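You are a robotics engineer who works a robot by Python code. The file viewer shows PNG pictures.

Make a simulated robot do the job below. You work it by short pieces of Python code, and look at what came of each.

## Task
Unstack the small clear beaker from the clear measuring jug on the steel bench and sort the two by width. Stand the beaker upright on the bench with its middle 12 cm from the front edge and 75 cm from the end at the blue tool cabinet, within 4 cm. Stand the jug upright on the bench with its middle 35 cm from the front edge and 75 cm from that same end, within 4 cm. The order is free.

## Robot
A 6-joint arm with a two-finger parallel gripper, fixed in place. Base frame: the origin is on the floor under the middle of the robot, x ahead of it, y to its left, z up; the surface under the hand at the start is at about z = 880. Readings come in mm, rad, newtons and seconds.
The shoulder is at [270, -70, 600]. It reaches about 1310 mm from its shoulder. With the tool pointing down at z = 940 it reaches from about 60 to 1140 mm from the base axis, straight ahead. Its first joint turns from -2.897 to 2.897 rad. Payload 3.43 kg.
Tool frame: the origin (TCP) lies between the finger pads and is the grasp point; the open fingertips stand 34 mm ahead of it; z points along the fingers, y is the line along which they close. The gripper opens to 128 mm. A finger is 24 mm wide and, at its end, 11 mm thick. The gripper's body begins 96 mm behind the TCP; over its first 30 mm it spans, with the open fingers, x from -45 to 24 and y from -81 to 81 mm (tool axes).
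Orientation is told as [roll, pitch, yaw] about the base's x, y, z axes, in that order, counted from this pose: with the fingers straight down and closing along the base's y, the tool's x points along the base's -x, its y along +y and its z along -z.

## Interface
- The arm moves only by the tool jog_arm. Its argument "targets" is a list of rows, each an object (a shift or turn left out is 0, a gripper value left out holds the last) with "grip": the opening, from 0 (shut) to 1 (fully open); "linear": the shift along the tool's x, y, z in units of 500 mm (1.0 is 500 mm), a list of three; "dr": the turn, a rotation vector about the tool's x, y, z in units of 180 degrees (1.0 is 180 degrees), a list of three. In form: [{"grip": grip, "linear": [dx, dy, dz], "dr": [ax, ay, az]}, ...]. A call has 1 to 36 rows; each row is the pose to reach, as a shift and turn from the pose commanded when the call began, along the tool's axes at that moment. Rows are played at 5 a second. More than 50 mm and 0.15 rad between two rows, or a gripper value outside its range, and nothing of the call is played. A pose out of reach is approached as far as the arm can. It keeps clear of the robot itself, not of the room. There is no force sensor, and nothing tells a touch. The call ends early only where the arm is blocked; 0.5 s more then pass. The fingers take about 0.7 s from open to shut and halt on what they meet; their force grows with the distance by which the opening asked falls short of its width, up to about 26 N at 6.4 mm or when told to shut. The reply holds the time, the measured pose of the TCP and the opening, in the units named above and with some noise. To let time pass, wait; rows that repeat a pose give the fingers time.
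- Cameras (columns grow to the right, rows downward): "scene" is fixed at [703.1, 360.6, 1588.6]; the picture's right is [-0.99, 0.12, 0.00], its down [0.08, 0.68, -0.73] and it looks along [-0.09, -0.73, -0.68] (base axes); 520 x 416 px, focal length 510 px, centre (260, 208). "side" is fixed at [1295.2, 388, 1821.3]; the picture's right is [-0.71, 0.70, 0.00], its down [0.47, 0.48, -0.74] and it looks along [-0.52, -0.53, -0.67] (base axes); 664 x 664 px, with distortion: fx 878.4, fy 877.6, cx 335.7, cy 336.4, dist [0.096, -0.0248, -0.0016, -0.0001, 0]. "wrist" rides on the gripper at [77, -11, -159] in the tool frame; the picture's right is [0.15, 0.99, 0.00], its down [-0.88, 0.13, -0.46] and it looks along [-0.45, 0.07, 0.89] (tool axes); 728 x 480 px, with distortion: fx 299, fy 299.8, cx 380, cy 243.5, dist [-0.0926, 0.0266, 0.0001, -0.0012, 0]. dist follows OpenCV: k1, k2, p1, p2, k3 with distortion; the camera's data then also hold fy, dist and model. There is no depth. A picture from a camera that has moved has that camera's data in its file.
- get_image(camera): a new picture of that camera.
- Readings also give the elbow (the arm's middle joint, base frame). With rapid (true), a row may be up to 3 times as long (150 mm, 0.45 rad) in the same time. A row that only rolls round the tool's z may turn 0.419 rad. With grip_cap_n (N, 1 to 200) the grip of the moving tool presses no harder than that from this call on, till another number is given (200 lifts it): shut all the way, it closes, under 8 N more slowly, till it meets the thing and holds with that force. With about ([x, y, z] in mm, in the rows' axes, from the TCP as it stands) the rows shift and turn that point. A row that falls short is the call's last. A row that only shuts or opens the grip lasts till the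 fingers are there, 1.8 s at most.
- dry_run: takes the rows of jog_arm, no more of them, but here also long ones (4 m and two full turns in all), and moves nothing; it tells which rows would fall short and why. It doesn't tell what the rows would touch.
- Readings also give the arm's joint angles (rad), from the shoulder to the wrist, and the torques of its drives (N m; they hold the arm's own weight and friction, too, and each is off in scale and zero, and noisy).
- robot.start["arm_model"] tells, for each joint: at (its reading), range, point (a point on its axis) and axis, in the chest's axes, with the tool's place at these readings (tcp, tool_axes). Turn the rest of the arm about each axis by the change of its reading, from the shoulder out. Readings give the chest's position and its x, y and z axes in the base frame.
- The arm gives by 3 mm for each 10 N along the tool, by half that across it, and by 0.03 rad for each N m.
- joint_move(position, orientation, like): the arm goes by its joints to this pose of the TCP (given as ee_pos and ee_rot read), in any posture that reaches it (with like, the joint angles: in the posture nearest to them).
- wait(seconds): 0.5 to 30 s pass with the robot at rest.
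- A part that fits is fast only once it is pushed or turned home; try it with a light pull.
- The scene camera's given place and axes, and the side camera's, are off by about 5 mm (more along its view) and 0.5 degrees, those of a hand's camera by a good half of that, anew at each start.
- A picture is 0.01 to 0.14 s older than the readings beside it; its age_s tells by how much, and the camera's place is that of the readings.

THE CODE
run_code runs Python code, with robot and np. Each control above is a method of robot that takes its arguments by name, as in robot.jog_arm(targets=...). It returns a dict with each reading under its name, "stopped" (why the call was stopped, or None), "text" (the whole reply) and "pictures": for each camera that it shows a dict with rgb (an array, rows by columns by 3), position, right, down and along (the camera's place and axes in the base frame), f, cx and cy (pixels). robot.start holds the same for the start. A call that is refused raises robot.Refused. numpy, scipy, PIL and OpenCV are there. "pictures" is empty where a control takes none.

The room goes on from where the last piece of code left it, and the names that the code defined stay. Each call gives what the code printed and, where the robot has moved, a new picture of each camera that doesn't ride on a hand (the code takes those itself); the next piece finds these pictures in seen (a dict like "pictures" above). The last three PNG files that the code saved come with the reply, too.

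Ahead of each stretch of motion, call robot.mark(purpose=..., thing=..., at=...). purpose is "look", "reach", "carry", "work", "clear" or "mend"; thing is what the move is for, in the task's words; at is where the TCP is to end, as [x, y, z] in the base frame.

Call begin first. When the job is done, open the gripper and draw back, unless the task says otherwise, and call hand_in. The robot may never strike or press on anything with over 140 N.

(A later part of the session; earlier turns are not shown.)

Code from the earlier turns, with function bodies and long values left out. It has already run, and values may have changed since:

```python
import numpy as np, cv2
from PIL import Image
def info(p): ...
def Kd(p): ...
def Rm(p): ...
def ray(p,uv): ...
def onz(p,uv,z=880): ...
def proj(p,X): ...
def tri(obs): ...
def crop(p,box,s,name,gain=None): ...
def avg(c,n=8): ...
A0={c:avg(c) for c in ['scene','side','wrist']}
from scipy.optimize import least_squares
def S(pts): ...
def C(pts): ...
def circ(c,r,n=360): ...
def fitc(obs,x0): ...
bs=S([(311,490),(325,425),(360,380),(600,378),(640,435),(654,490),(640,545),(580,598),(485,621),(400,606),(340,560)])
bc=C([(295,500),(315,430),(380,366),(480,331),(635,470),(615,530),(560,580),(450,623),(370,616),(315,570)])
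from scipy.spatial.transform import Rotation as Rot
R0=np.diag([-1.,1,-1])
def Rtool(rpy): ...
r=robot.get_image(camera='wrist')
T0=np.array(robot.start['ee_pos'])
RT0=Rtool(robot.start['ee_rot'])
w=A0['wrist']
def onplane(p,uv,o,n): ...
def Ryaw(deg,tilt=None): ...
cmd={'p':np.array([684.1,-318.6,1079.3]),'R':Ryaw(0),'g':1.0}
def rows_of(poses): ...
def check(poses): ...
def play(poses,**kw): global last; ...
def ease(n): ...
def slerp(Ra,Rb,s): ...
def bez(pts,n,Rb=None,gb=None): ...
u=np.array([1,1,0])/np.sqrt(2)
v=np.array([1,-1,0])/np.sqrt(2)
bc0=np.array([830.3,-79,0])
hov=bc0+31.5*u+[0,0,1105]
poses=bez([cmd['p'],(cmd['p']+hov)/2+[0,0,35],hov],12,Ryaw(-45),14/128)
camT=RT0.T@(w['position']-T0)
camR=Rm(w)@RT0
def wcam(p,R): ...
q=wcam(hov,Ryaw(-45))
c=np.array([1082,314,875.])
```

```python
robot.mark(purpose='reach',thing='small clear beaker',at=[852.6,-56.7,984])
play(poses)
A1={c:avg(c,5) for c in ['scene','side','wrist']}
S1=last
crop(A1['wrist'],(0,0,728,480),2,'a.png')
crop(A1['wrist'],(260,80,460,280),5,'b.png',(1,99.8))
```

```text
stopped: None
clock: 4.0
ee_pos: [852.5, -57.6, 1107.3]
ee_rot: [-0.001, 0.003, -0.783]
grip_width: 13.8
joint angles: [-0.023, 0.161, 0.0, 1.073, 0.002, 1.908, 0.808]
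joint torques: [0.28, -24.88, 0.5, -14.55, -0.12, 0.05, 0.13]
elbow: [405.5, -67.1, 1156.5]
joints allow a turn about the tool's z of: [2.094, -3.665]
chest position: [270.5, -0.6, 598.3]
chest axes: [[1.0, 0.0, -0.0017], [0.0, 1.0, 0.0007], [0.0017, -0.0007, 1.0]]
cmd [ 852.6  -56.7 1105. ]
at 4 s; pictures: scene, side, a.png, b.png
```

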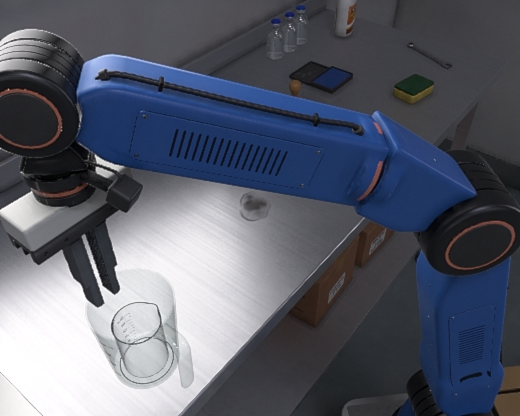

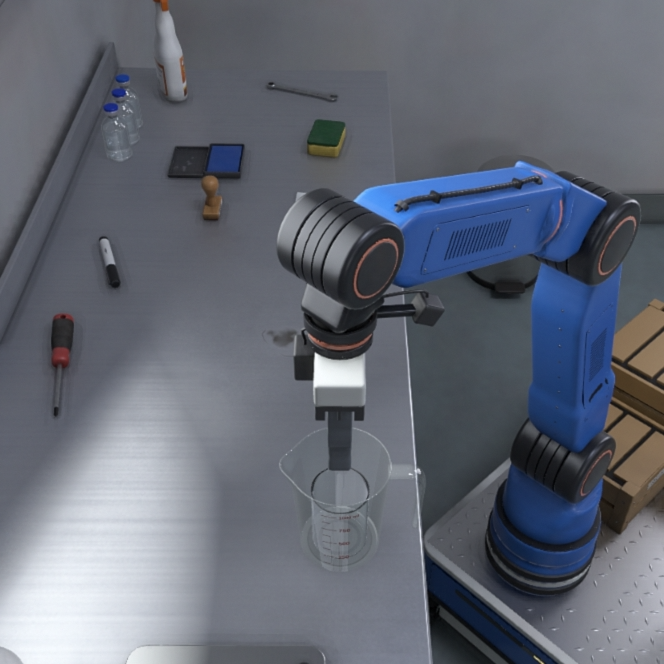

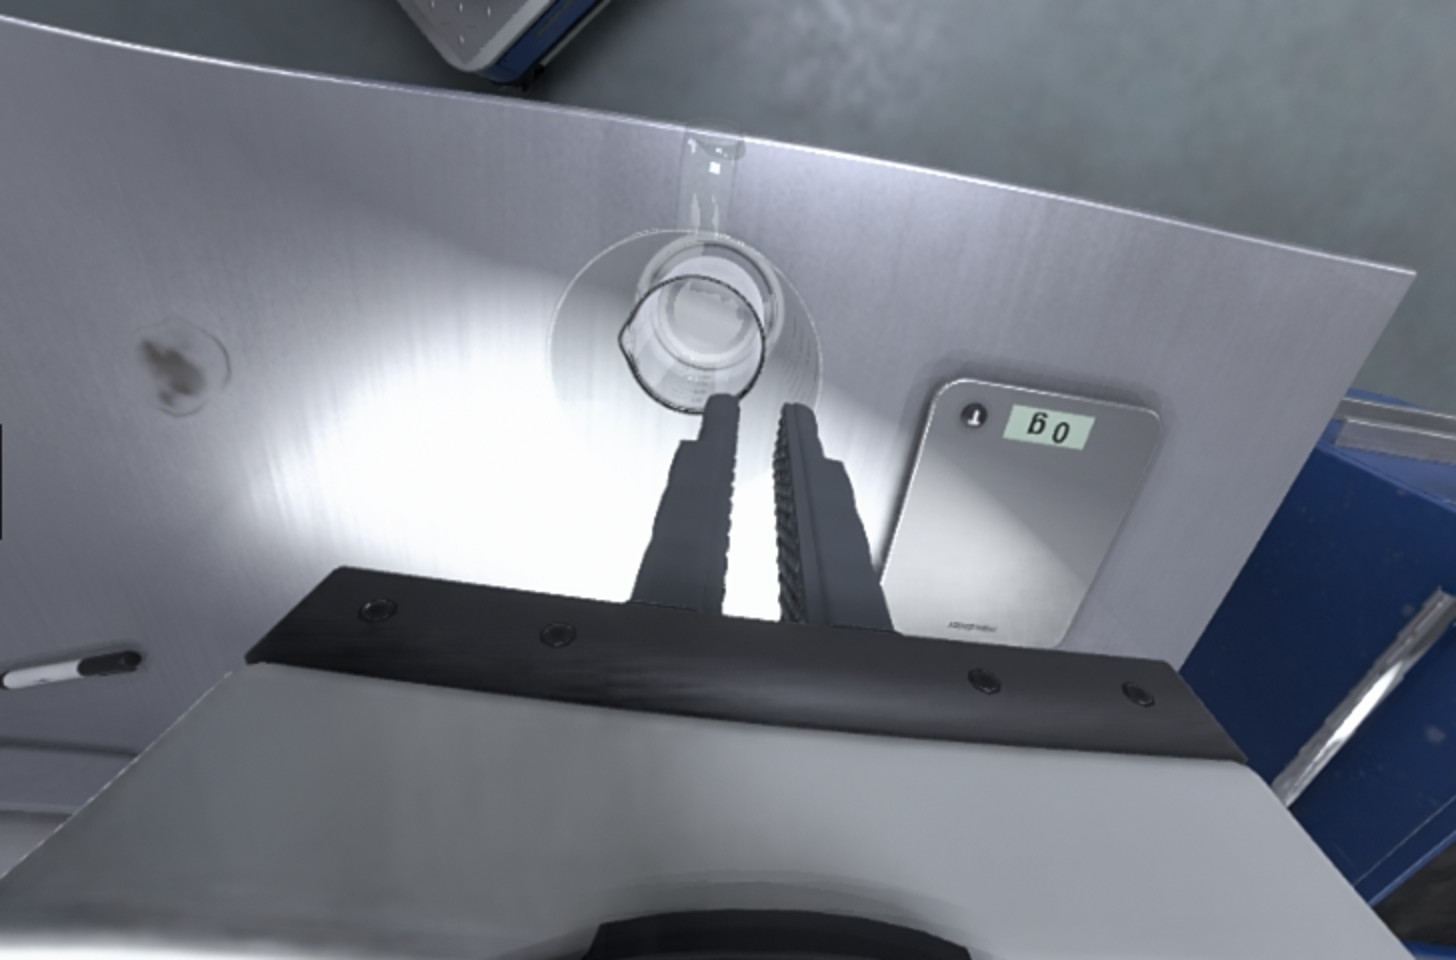

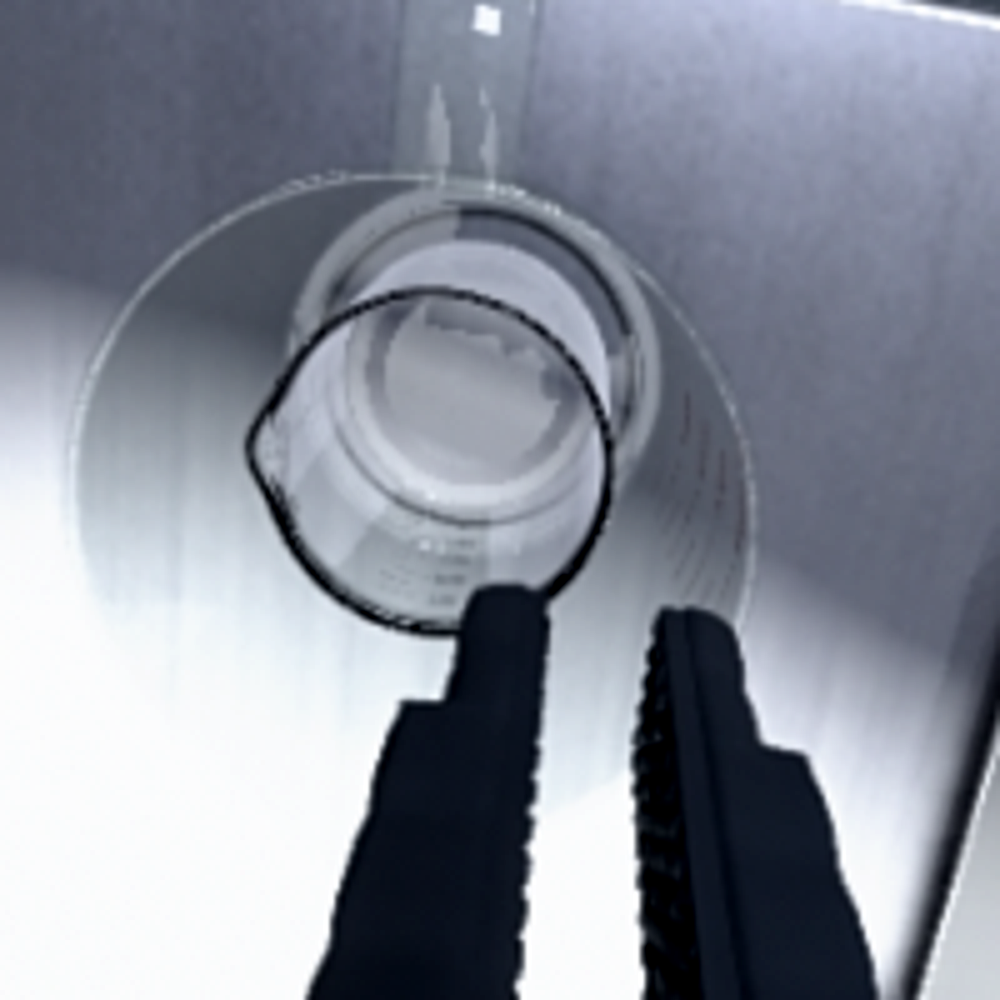

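```python
w1=A1['wrist']
def W(pts): return np.array(pts)/5+np.array([260,80])-0.5
bw=W([(310,343),(370,301),(440,289),(510,312),(570,362),(603,420),(610,480),(597,535),(565,580),(440,631),(380,618),(325,582)])
jw=W([(73,460),(88,380),(130,305),(210,225),(290,186),(380,174),(470,183),(560,215),(640,272),(700,345),(738,425),(755,520),(748,600)])
print('beaker rim all',fitc([(A0['side'],bs),(A0['scene'],bc),(w1,bw)],[800,-70,980,35]))
for z in (970,974,978,982):
    X=np.array([onz(w1,q,z) for q in bw]); s=least_squares(lambda x:np.hypot(X[:,0]-x[0],X[:,1]-x[1])-x[2],[830,-80,35]); print(z,s.x,s.fun.std().round(2))
for z in (1016,1020,1024,1028):
    X=np.array([onz(w1,q,z) for q in jw]); s=least_squares(lambda x:np.hypot(X[:,0]-x[0],X[:,1]-x[1])-x[2],[830,-80,35]); print(z,s.x,s.fun.std().round(2))
print('corner',tri([(w,(649.3,402)),(w1,(707.5,135.5))]),onz(w1,(707.5,135.5),875))
def grid(p,box,s,gain=(0.5,99.8)):
    return np.array(crop(p,box,s,'/tmp/t.png',gain))
tiles=[grid(A1['scene'],(80,275,130,325),10),grid(A1['side'],(315,435,365,485),10),grid(A0['scene'],(203,165,253,215),10),
       grid(A0['side'],(235,245,285,295),10),grid(A0['side'],(303,290,353,340),10),grid(w1,(355,180,405,230),10)]
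Image.fromarray(np.vstack([np.hstack(tiles[:3]),np.hstack(tiles[3:])])).save('a.png')
tiles=[grid(A0['scene'],(230,180,280,230),10),grid(A0['side'],(258,313,308,363),10),grid(w,(260,55,360,155),5),
       grid(w1,(55,150,125,220),7)[:490,:490],grid(w1,(678,110,728,160),10),grid(w,(620,375,670,425),10)]
tiles[3]=np.pad(tiles[3],((0,10),(0,10),(0,0)))
Image.fromarray(np.vstack([np.hstack(tiles[:3]),np.hstack(tiles[3:])])).save('b.png')
```

```text
beaker rim all (array([829.4, -79.6, 972.4,  34.6]), array([-0.8, -1.3, -0.9,  0. , -0.6,  0.7,  2. ,  1.8,  1.5,  1.4,  0.2,
        0.4,  1.5,  2.1,  2.6, -1. , -0.7, -1.8, -0.7,  0.5,  0.1,  0.7,
        0.8,  0.8, -0.4, -1. , -0.9, -1.1, -1.2, -1.7, -1.2, -1. , -0.7]))
970 [828.6 -80.2  34.4] 0.26
974 [828.  -79.3  33.9] 0.26
978 [827.5 -78.4  33.5] 0.26
982 [827.  -77.4  33. ] 0.25
1016 [829.4 -81.2  59.4] 0.28
1020 [828.8 -80.1  58.5] 0.28
1024 [828.2 -78.9  57.6] 0.27
1028 [827.5 -77.8  56.6] 0.27
corner (array([1084.2,  322.3,  872.1]), [array([ 0.2, -0.2]), array([-0.1,  0.5])]) [1081.5  320.1  875. ]
at 4 s; pictures: a.png, t.png, b.png
```

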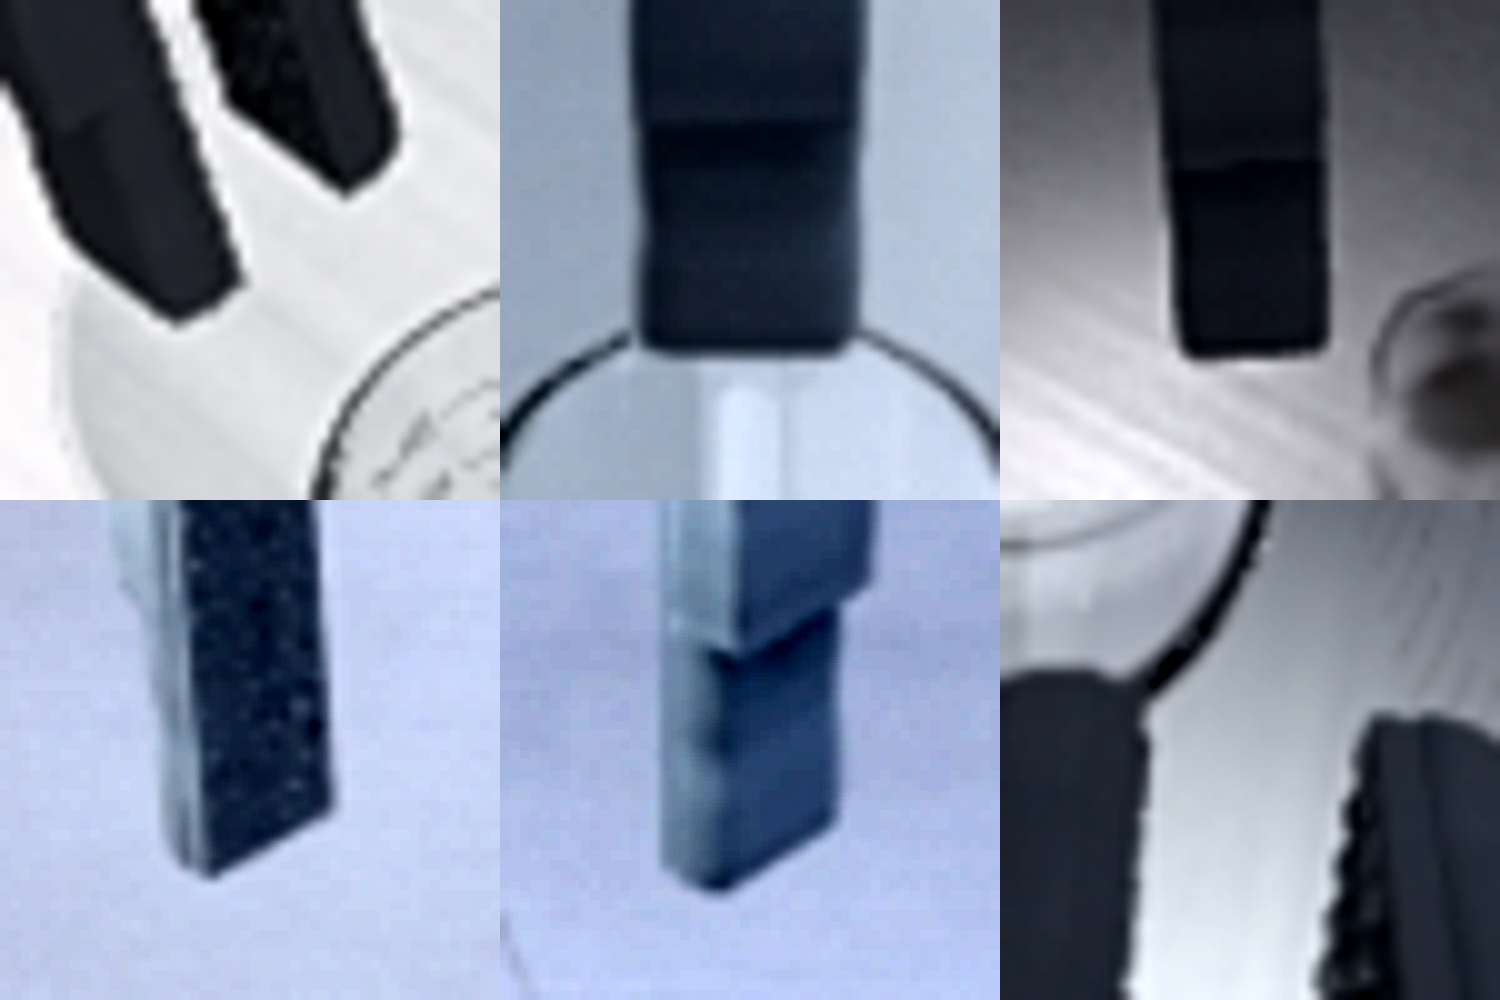

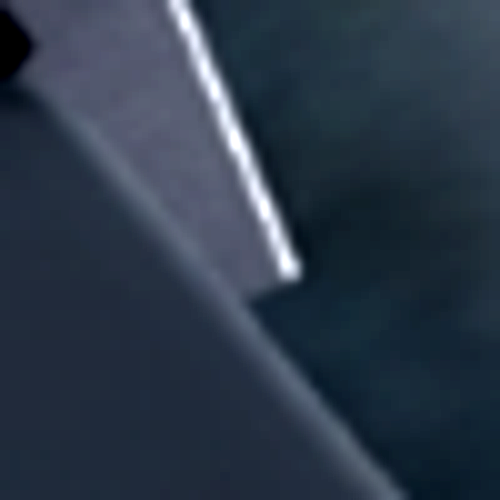

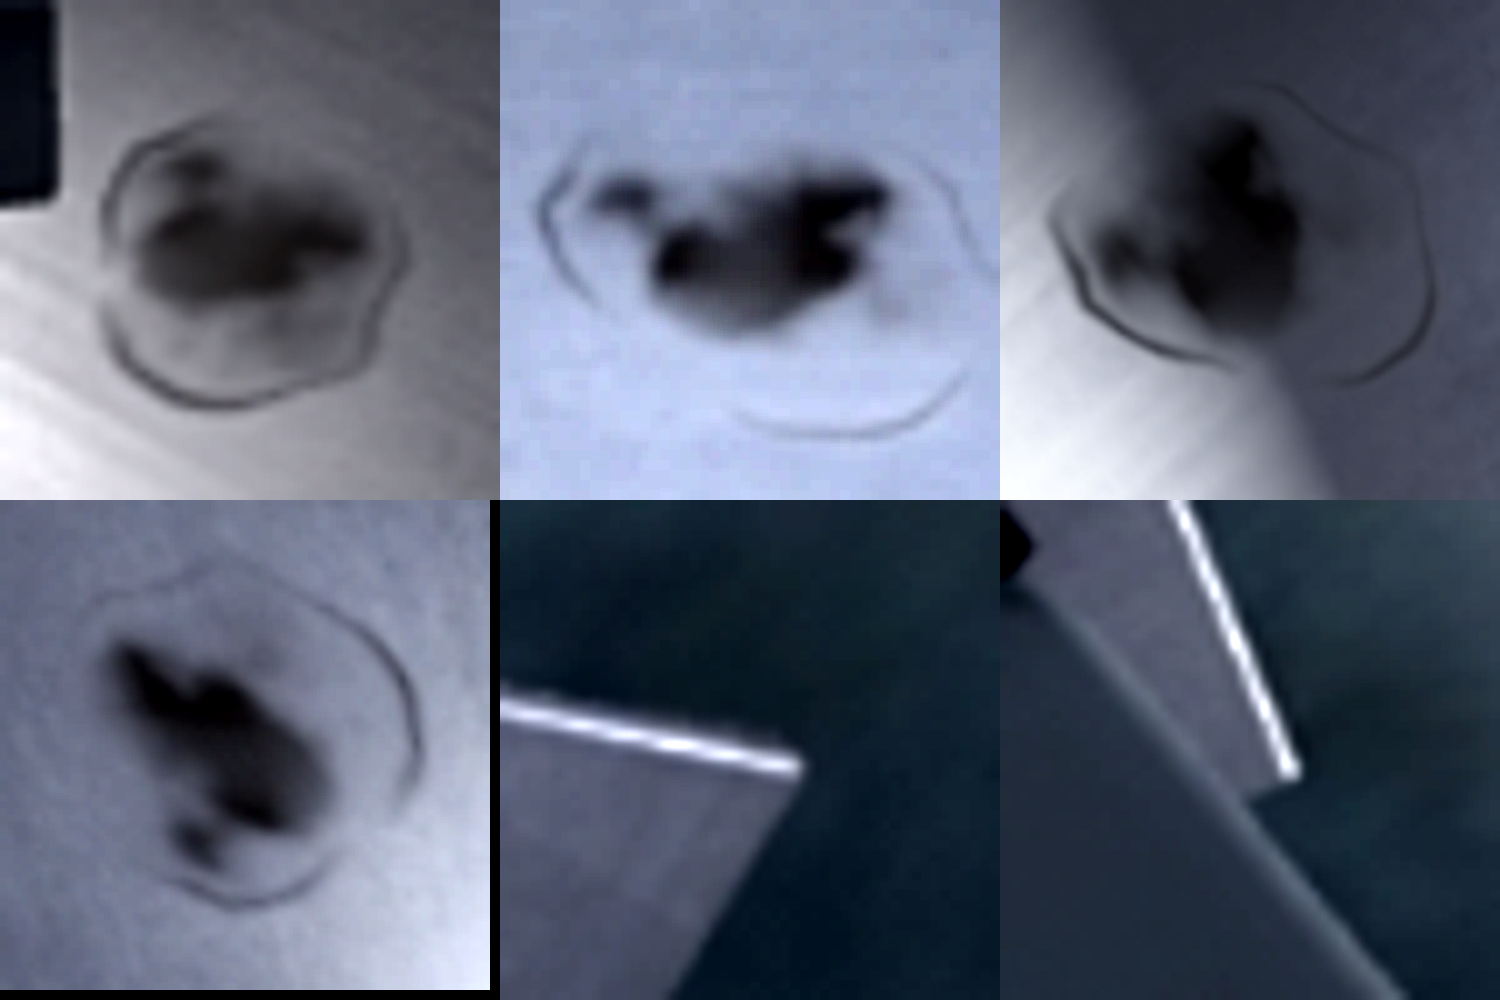

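```python
T1=np.array(S1['ee_pos']); RT1=Rtool(S1['ee_rot'])
def px(box,s,q): return np.array(box[:2])+np.array(q)/s-0.5
def adj(p,d,RT=None):
    q=dict(p); t=np.array(d[:3]); rv=np.array(d[3:6])
    if RT is not None: t=RT@t; rv=RT@rv
    q['position']=np.array(p['position'])+t; M=Rm(p)@Rot.from_rotvec(rv).as_matrix().T
    q['right'],q['down'],q['along']=M; return q
known=[('scene',T1+RT1@[12,6.9,34],px((80,275),10,(243,283))),('scene',T1+RT1@[12,-6.9,34],px((80,275),10,(347,197))),('scene',T1+RT1@[-12,-6.9,34],px((80,275),10,(228,103))),
 ('scene',T0+RT0@[0,72,33],px((203,165),10,(255,357))),
 ('side',T0+RT0@[-12,-64,34],px((235,245),10,(208,380))),('side',T0+RT0@[12,-64,34],px((235,245),10,(335,310))),('side',T0+RT0@[-12,64,34],px((303,290),10,(160,364))),
 ('side',T1+RT1@[0,15,33],px((315,435),10,(250,355))),
 ('w0',T0+RT0@[12,-64,34],px((130,170),6,(944,104))),('w0',T0+RT0@[-12,-64,34],px((130,170),6,(944,285))),('w0',T0+RT0@[12,64,34],px((440,195),6,(183,108))),('w0',T0+RT0@[-12,64,34],px((440,195),6,(131,275))),
 ('w1',T1+RT1@[12,6.9,34],px((355,180),10,(375,215)))]
blob=[('scene',px((230,180),10,(195,168))),('side',px((258,313),10,(125,197))),('w0',px((260,55),5,(122,253))),('w1',px((55,150),7,(195,342)))]
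corn=[('w0',px((620,375),10,(302,277))),('w1',px((678,110),10,(305,263)))]
def edgepts(p,guess,axis):
    g=p['f32'].mean(2); out=[]
    for x,y in guess:
        if axis==0:
            seg=g[y,x-6:x+7]; k=np.argmax(seg); out.append((x-6+k+0.7,y))
        else:
            seg=g[y-6:y+7,x]; k=np.argmax(seg); out.append((x,y-6+k-0.7))
    return out
edge=[('side',q) for q in edgepts(A0['side'],[(404,300),(411,400),(422,540),(429,640)],0)]+[('w1',q) for q in edgepts(w1,[(20,13),(100,30),(200,42),(300,56),(500,89),(600,111),(680,129)],1)]+[('w0',q) for q in edgepts(w,[(560,195),(578,240),(636,370)],0)]
print(edge)
def cams(x): return {'scene':adj(A0['scene'],x[0:6]),'side':adj(A0['side'],x[6:12]),'w0':adj(w,x[12:18],RT0),'w1':adj(w1,x[12:18],RT1)}
jrs=S([(480,97),(600,118),(700,175),(765,260),(788,340),(765,430),(700,505),(600,555),(480,577),(380,563)])
jrc=C([(480,95),(600,121),(688,192),(728,290),(725,380),(685,440),(115,400),(152,520),(230,585)])
jbs=S([(243,770),(270,860),(350,935),(480,972),(600,940),(680,870),(712,780)]); jbc=C([(350,870),(420,922),(510,938),(620,912),(710,845),(755,770)])
def f(x,split=False):
    c=cams(x); r={}
    r['prior']=np.r_[x[0:3]/5,x[3:6]/0.007,x[6:9]/5,x[9:12]/0.007,x[12:15]/2.5,x[15:18]/0.004]
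    zb=x[18]; r['known']=np.concatenate([(proj(c[k],X)[0]-q)/0.7 for k,X,q in known])
    r['blob']=np.concatenate([(proj(c[k],[x[19],x[20],zb])[0]-q)/0.6 for k,q in blob])
    r['corn']=np.concatenate([(proj(c[k],[x[21],x[22],zb])[0]-q)/0.8 for k,q in corn])
    n=np.array([np.sin(x[23]),-np.cos(x[23])])
    r['edge']=np.array([(onz(c[k],q,zb)[:2]-x[21:23])@n/1.5 for k,q in edge])
    def cr(obs,cc,s): return np.array([(np.linalg.norm(onz(c[k],q,cc[2])[:2]-cc[:2])-cc[3])/s for k,pts in obs for q in pts])
    r['bk']=cr([('side',bs),('scene',bc),('w1',bw)],x[24:28],0.7)
    r['jug']=cr([('side',jrs),('scene',jrc),('w1',jw)],x[28:32],0.8)
    r['jb']=cr([('side',jbs),('scene',jbc)],np.r_[x[28:30],zb+1,x[32]],1.5)
    return r if split else np.concatenate(list(r.values()))
x0=np.r_[np.zeros(18),873,630,-440,1084,322,np.pi/4,829,-79,974,34,829,-80,1020,59,49]
s=least_squares(f,x0,x_scale='jac',loss='soft_l1'); X=s.x
sd=np.sqrt(np.diag(np.linalg.inv(s.jac.T@s.jac)))
np.set_printoptions(precision=2,suppress=True)
for k,q in f(X,True).items(): print(k,np.round(q,1))
print('zb',X[18],sd[18],'corner',X[21:23],sd[21:23],'ang',np.degrees(X[23]))
print('beaker',X[24:28],sd[24:28]); print('jug',X[28:33],sd[28:33])
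```

```text
[('side', (np.float64(403.7), 300)), ('side', (np.float64(410.7), 400)), ('side', (np.float64(420.7), 540)), ('side', (np.float64(428.7), 640)), ('w1', (20, np.float64(12.3))), ('w1', (100, np.float64(28.3))), ('w1', (200, np.float64(43.3))), ('w1', (300, np.float64(57.3))), ('w1', (500, np.float64(92.3))), ('w1', (600, np.float64(113.3))), ('w1', (680, np.float64(130.3))), ('w0', (np.float64(560.7), 195)), ('w0', (np.float64(580.7), 240)), ('w0', (np.float64(635.7), 370))]
prior [ 0.1 -1.5 -0.5  0.6  0.   0.  -0.4 -0.8 -0.   0.1  0.2 -0.   0.3  0.2
 -1.3 -0.2 -0.7 -0.2]
known [ 1.6 -0.6 -0.7  1.5 -1.5  1.4 -0.1 -2.1  0.2 -0.   0.4 -0.6 -0.3 -0.4
 -0.7 -3.   1.6 -1.7  0.9  1.5 -0.1 -1.4 -0.5  1.5 -1.9 -0.4]
blob [ 0.2  0.5  0.4 -0.1 -0.4  0.   0.2  0.2]
corn [-0.5  0.1 -0.1  0.6]
edge [-1.1 -0.5  0.3  0.2 -0.3 -0.2  0.2  0.5  0.6  0.1 -0.3  0.8  0.8  0.2]
bk [-0.1  0.2  1.2  1.  -1.1 -0.2  0.8  0.3 -0.   0.7  0.1 -0.7  0.1  0.5
  1.4 -0.6  0.3 -1.   0.2  1.4 -0.1 -0.3  0.2  0.6 -0.5 -0.7  0.   0.1
  0.1 -0.6 -0.7 -0.9 -1.2]
jug [ 1.3  0.7 -0.1 -0.6  0.7  0.6  0.1 -0.8  0.1  0.1  0.9 -0.1 -1.4 -0.7
  2.1  0.3 -1.1  1.3  3.1 -1.  -0.3 -0.5  0.2  0.4 -0.3 -0.4 -0.3 -0.4
 -0.5 -0.3 -0.1  0.3]
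jb [ 0.1 -0.2 -0.4  0.2 -0.3 -0.3 -0.1 -0.7 -0.2  0.2  0.5  0.7  0.6]
zb 879.0995697531896 1.4610229206562417 corner [1082.89  320.53] [2.2 2.6] ang 45.00899432702897
beaker [828.8  -79.38 976.5   34.33] [0.46 0.53 1.29 0.21]
jug [ 829.21  -79.63 1023.39   58.76   49.57] [0.49 0.55 1.21 0.33 0.81]
at 4 s; pictures: none, as the robot has not moved
```

```python
CC=cams(X)
print('hover from camera avg',w1['position']-RT1@camT)
off=np.array(S1['ee_pos'])-cmd['p']; print(off)
bcn=np.array([828.7,-79.4,0])
g1=bcn+32.7*u+[0,0,1019]-off*[1,0.8,0.8]
poses=bez([cmd['p'],g1],6,Ryaw(-45),10.5/128)
poses=[(p,R,10.5/128) for p,R,g in poses]
print(check(poses))
play(poses); S2=last
A2={c:avg(c,5) for c in ['scene','wrist']}
T2=np.array(S2['ee_pos']); RT2=Rtool(S2['ee_rot'])
w2=adj(A2['wrist'],X[12:18],RT2)
def over(p,box,s,curves,name,gain=(1,99.8)):
    im=np.array(crop(p,box,s,name,gain)).copy()
    for cv_,col in curves:
        for q in proj(p,cv_):
            cv2.circle(im,tuple(int(round(t)) for t in (q+0.5-box[:2])*s),1,col,-1)
    Image.fromarray(im).save(name)
over(w2,np.array([230,90,490,330]),5,[(circ(X[24:27],X[27],90),(255,0,0)),(circ(X[28:31],X[31],120),(0,200,0))],'a.png')
crop(A2['scene'],(70,255,210,400),7,'b.png')
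```

```text
hover from camera avg [ 852.16  -56.78 1107.49]
[-0.07 -0.87  2.3 ]
[np.float64(21.96252743648007), 0]
stopped: None
clock: 5.6
ee_pos: [850.8, -54.1, 1020.2]
ee_rot: [0.003, 0.003, -0.786]
grip_width: 11.2
joint angles: [-0.026, 0.098, 0.0, 1.342, 0.002, 1.7, 0.812]
joint torques: [0.34, -22.87, 0.37, -16.14, -0.04, -0.02, 0.02]
elbow: [374.4, -68.7, 1163.9]
joints allow a turn about the tool's z of: [2.094, -3.665]
chest position: [270.5, -0.6, 598.4]
chest axes: [[1.0, 0.0, -0.0016], [0.0, 1.0, 0.0007], [0.0016, -0.0007, 1.0]]
cmd [ 851.9   -55.58 1017.16]
at 6 s; pictures: scene, side, a.png, b.png
```

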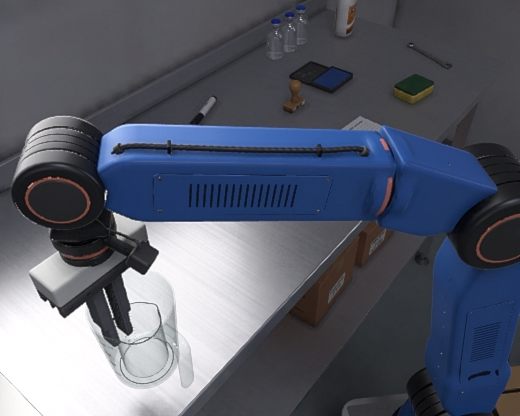

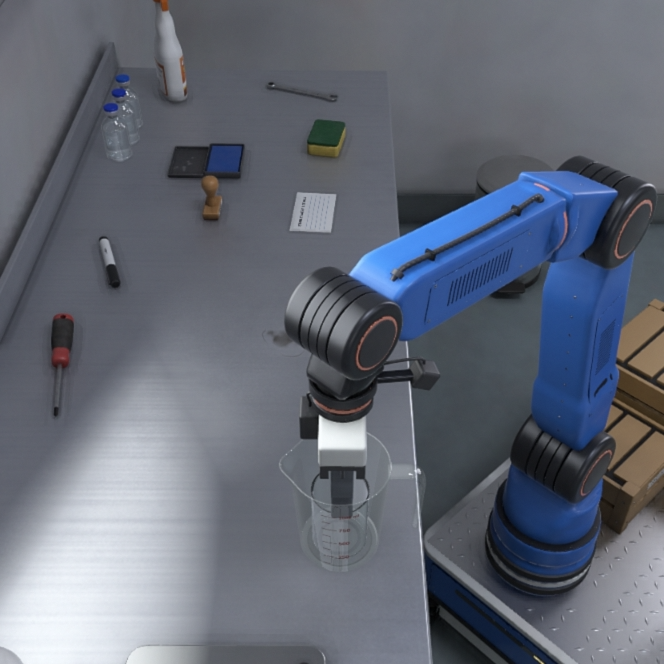

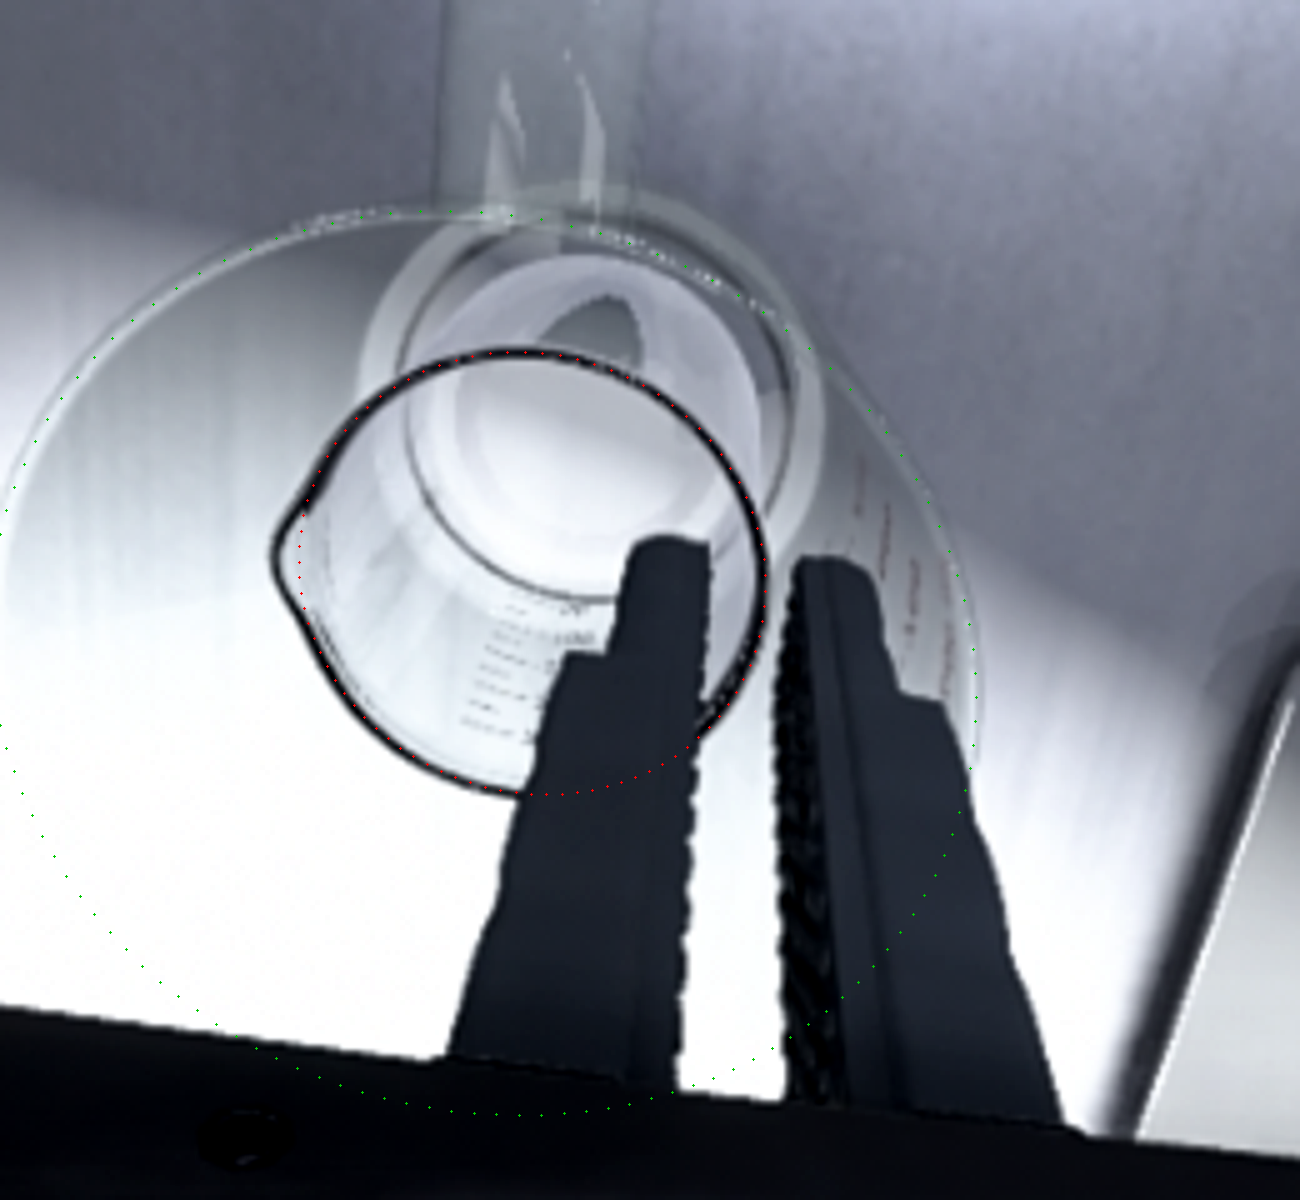

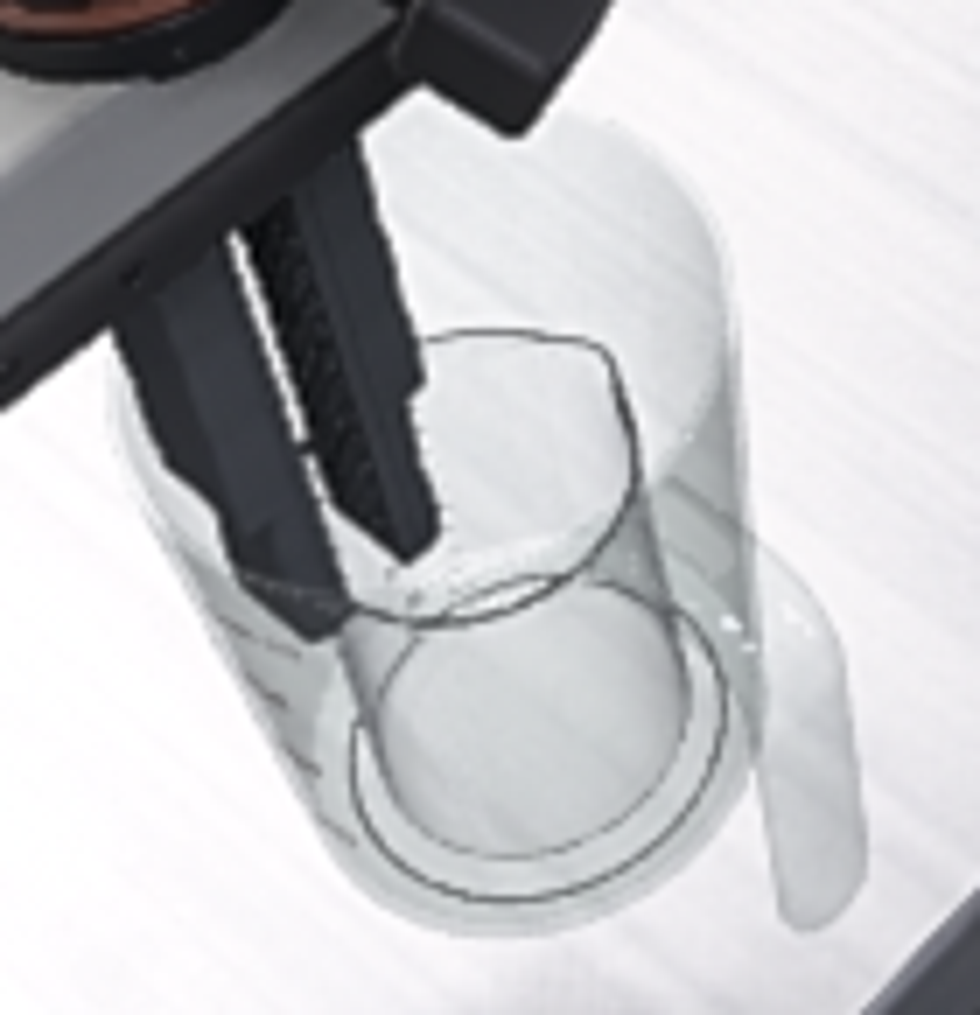

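```python
T2a=A2['wrist']['position']-RT2@camT
print(T2a,(T2a-bcn)@u,(T2a-bcn)@v)
dv=-((T2a+T2)/2-bcn)@v
g2=cmd['p']+0.6*u+dv*0.8*v+[0,0,983-T2a[2]]
mid=cmd['p']+0.6*u+dv*0.8*v+[0,0,-8]
poses=bez([cmd['p'],mid,g2],5)
robot.mark(purpose='reach',thing='small clear beaker',at=[852,-56,983])
poses+= [(g2,cmd['R'],0.0)]
play(poses); S3=last
A3={c:avg(c,3) for c in ['scene','wrist']}
T3=np.array(S3['ee_pos']); RT3=Rtool(S3['ee_rot'])
w3=adj(A3['wrist'],X[12:18],RT3)
over(w3,np.array([210,90,490,330]),5,[(circ(X[24:27],X[27],90),(255,0,0)),(circ(X[28:31],X[31],120),(0,200,0))],'a.png')
crop(A3['scene'],(70,255,210,400),7,'b.png')
```

```text
[ 849.27  -54.81 1020.24] 31.932976197056423 -2.841665543234352
stopped: None
clock: 7.3
ee_pos: [852.7, -56.7, 983.6]
ee_rot: [0.003, 0.003, -0.786]
grip_width: 5.4
joint angles: [-0.024, 0.091, 0.0, 1.426, 0.002, 1.623, 0.808]
joint torques: [-0.12, -22.86, 0.6, -15.78, -0.05, 0.03, 0.05]
elbow: [367.7, -68.1, 1164.0]
joints allow a turn about the tool's z of: [2.094, -3.665]
chest position: [270.5, -0.6, 598.3]
chest axes: [[1.0, 0.0, -0.0017], [0.0, 1.0, 0.0007], [0.0017, -0.0007, 1.0]]
cmd [853.76 -56.6  979.92]
at 7 s; pictures: scene, side, a.png, b.png
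```

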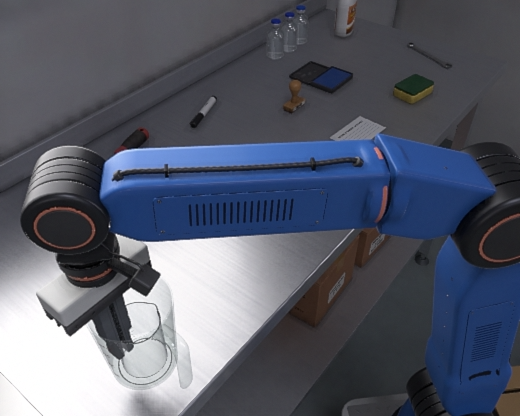

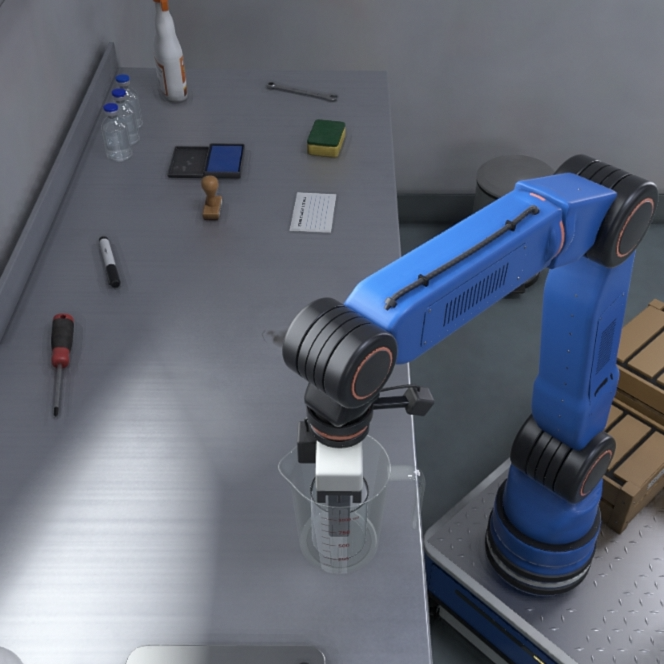

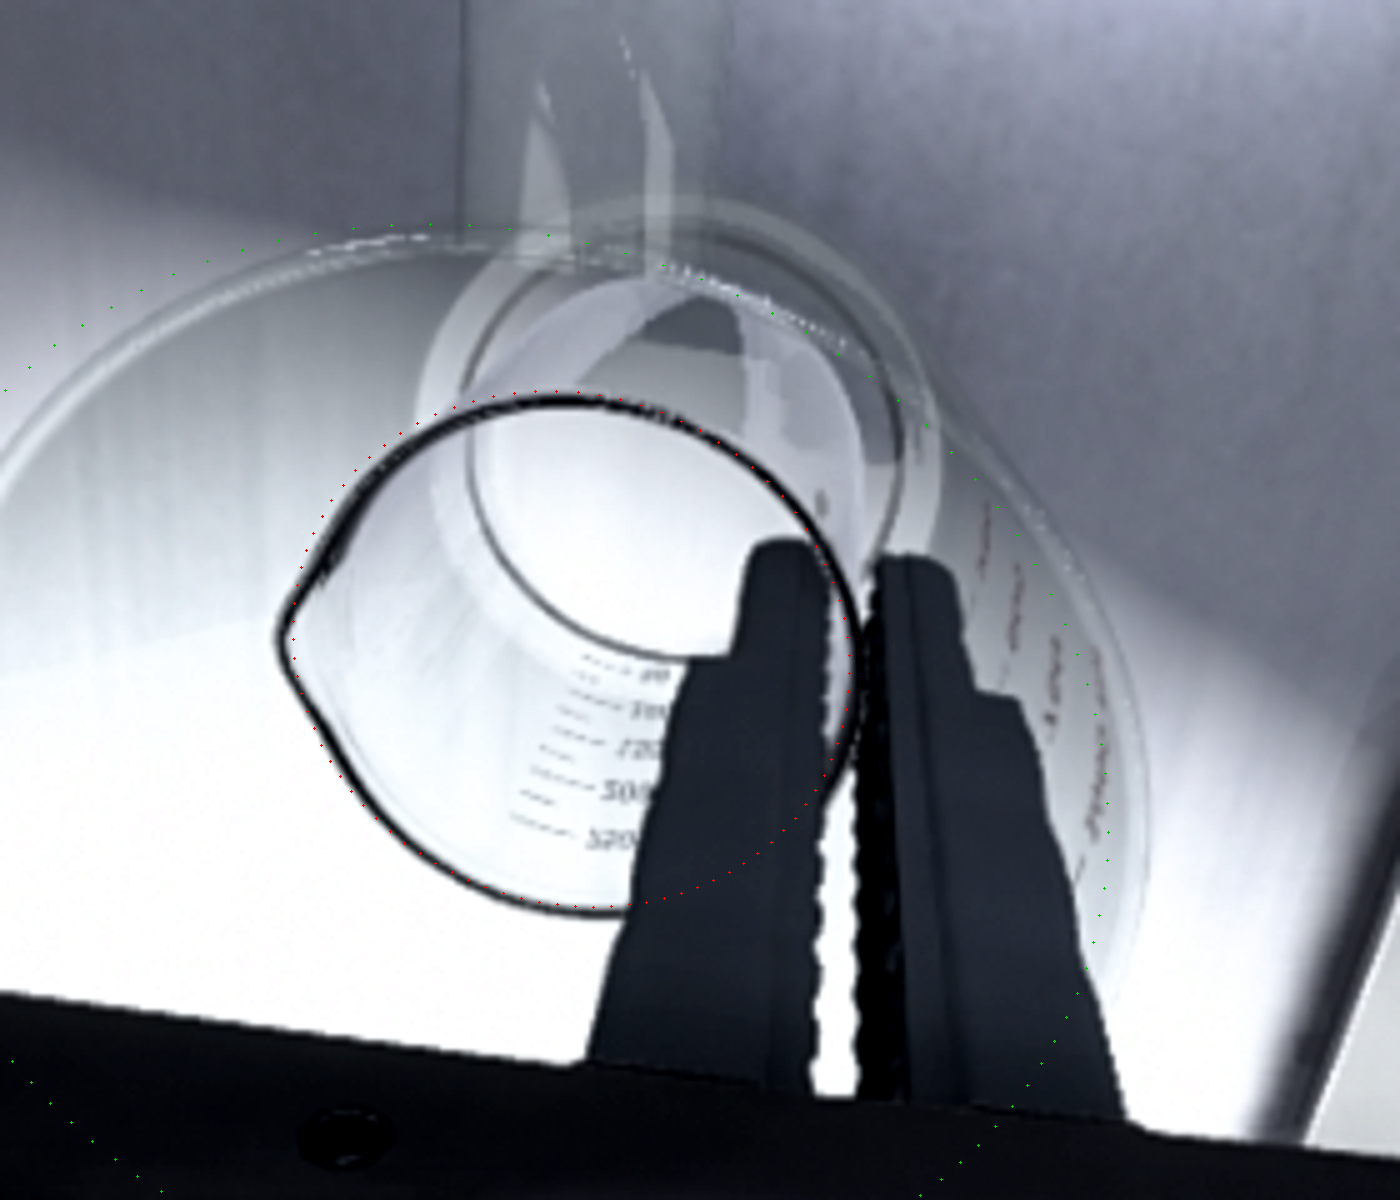

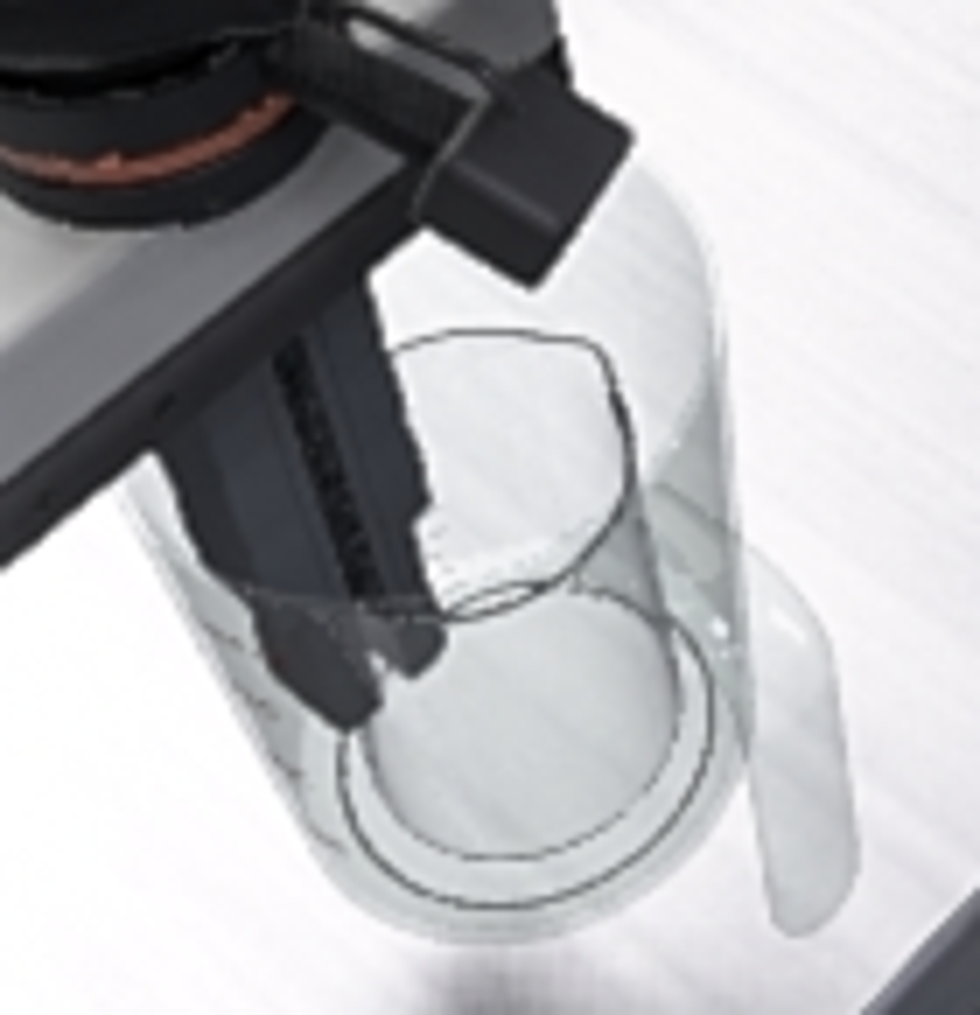

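```python
corner=np.array([X[21],X[22],0]); Bt=corner-750*u+120*v; Jt=corner-750*u+350*v
print(Bt,Jt)
robot.mark(purpose='carry',thing='small clear beaker',at=[float(t) for t in Bt+33*u+[0,0,980]])
top=cmd['p']-1.0*u+[0,0,172]
poses=bez([cmd['p'],top],10)
print(check(poses))
play(poses); S4=last
A4={c:avg(c,3) for c in ['scene','side','wrist']}
T4=np.array(S4['ee_pos']); RT4=Rtool(S4['ee_rot'])
crop(A4['wrist'],(210,90,490,330),5,'a.png',(1,99.8))
crop(A4['scene'],(40,200,210,400),6,'b.png')
crop(A4['side'],(260,370,440,590),5,'c.png',(0.5,99.8))
```

```text
[ 637.42 -294.65    0.  ] [ 800.05 -457.28    0.  ]
[np.float64(26.575910665058064), 0]
stopped: None
clock: 9.6
ee_pos: [851.2, -58.0, 1151.4]
ee_rot: [0.01, -0.004, -0.787]
grip_width: 0.1
joint angles: [-0.021, 0.195, 0.0, 0.927, 0.002, 2.005, 0.806]
joint torques: [0.34, -25.56, 0.52, -14.51, -0.06, -0.01, 0.08]
elbow: [423.9, -67.4, 1153.4]
out of reach, approached as far as the arm can: row 10 (row 10: joint 5 at its end (1 is at the shoulder); short by 5.0 mm and 0.0 rad)
joints allow a turn about the tool's z of: [2.094, -3.665]
chest position: [270.5, -0.6, 598.3]
chest axes: [[1.0, 0.0, -0.0017], [0.0, 1.0, 0.0007], [0.0017, -0.0007, 1.0]]
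cmd [ 853.06  -57.31 1151.92]
at 10 s; pictures: scene, side, a.png, b.png, c.png
```

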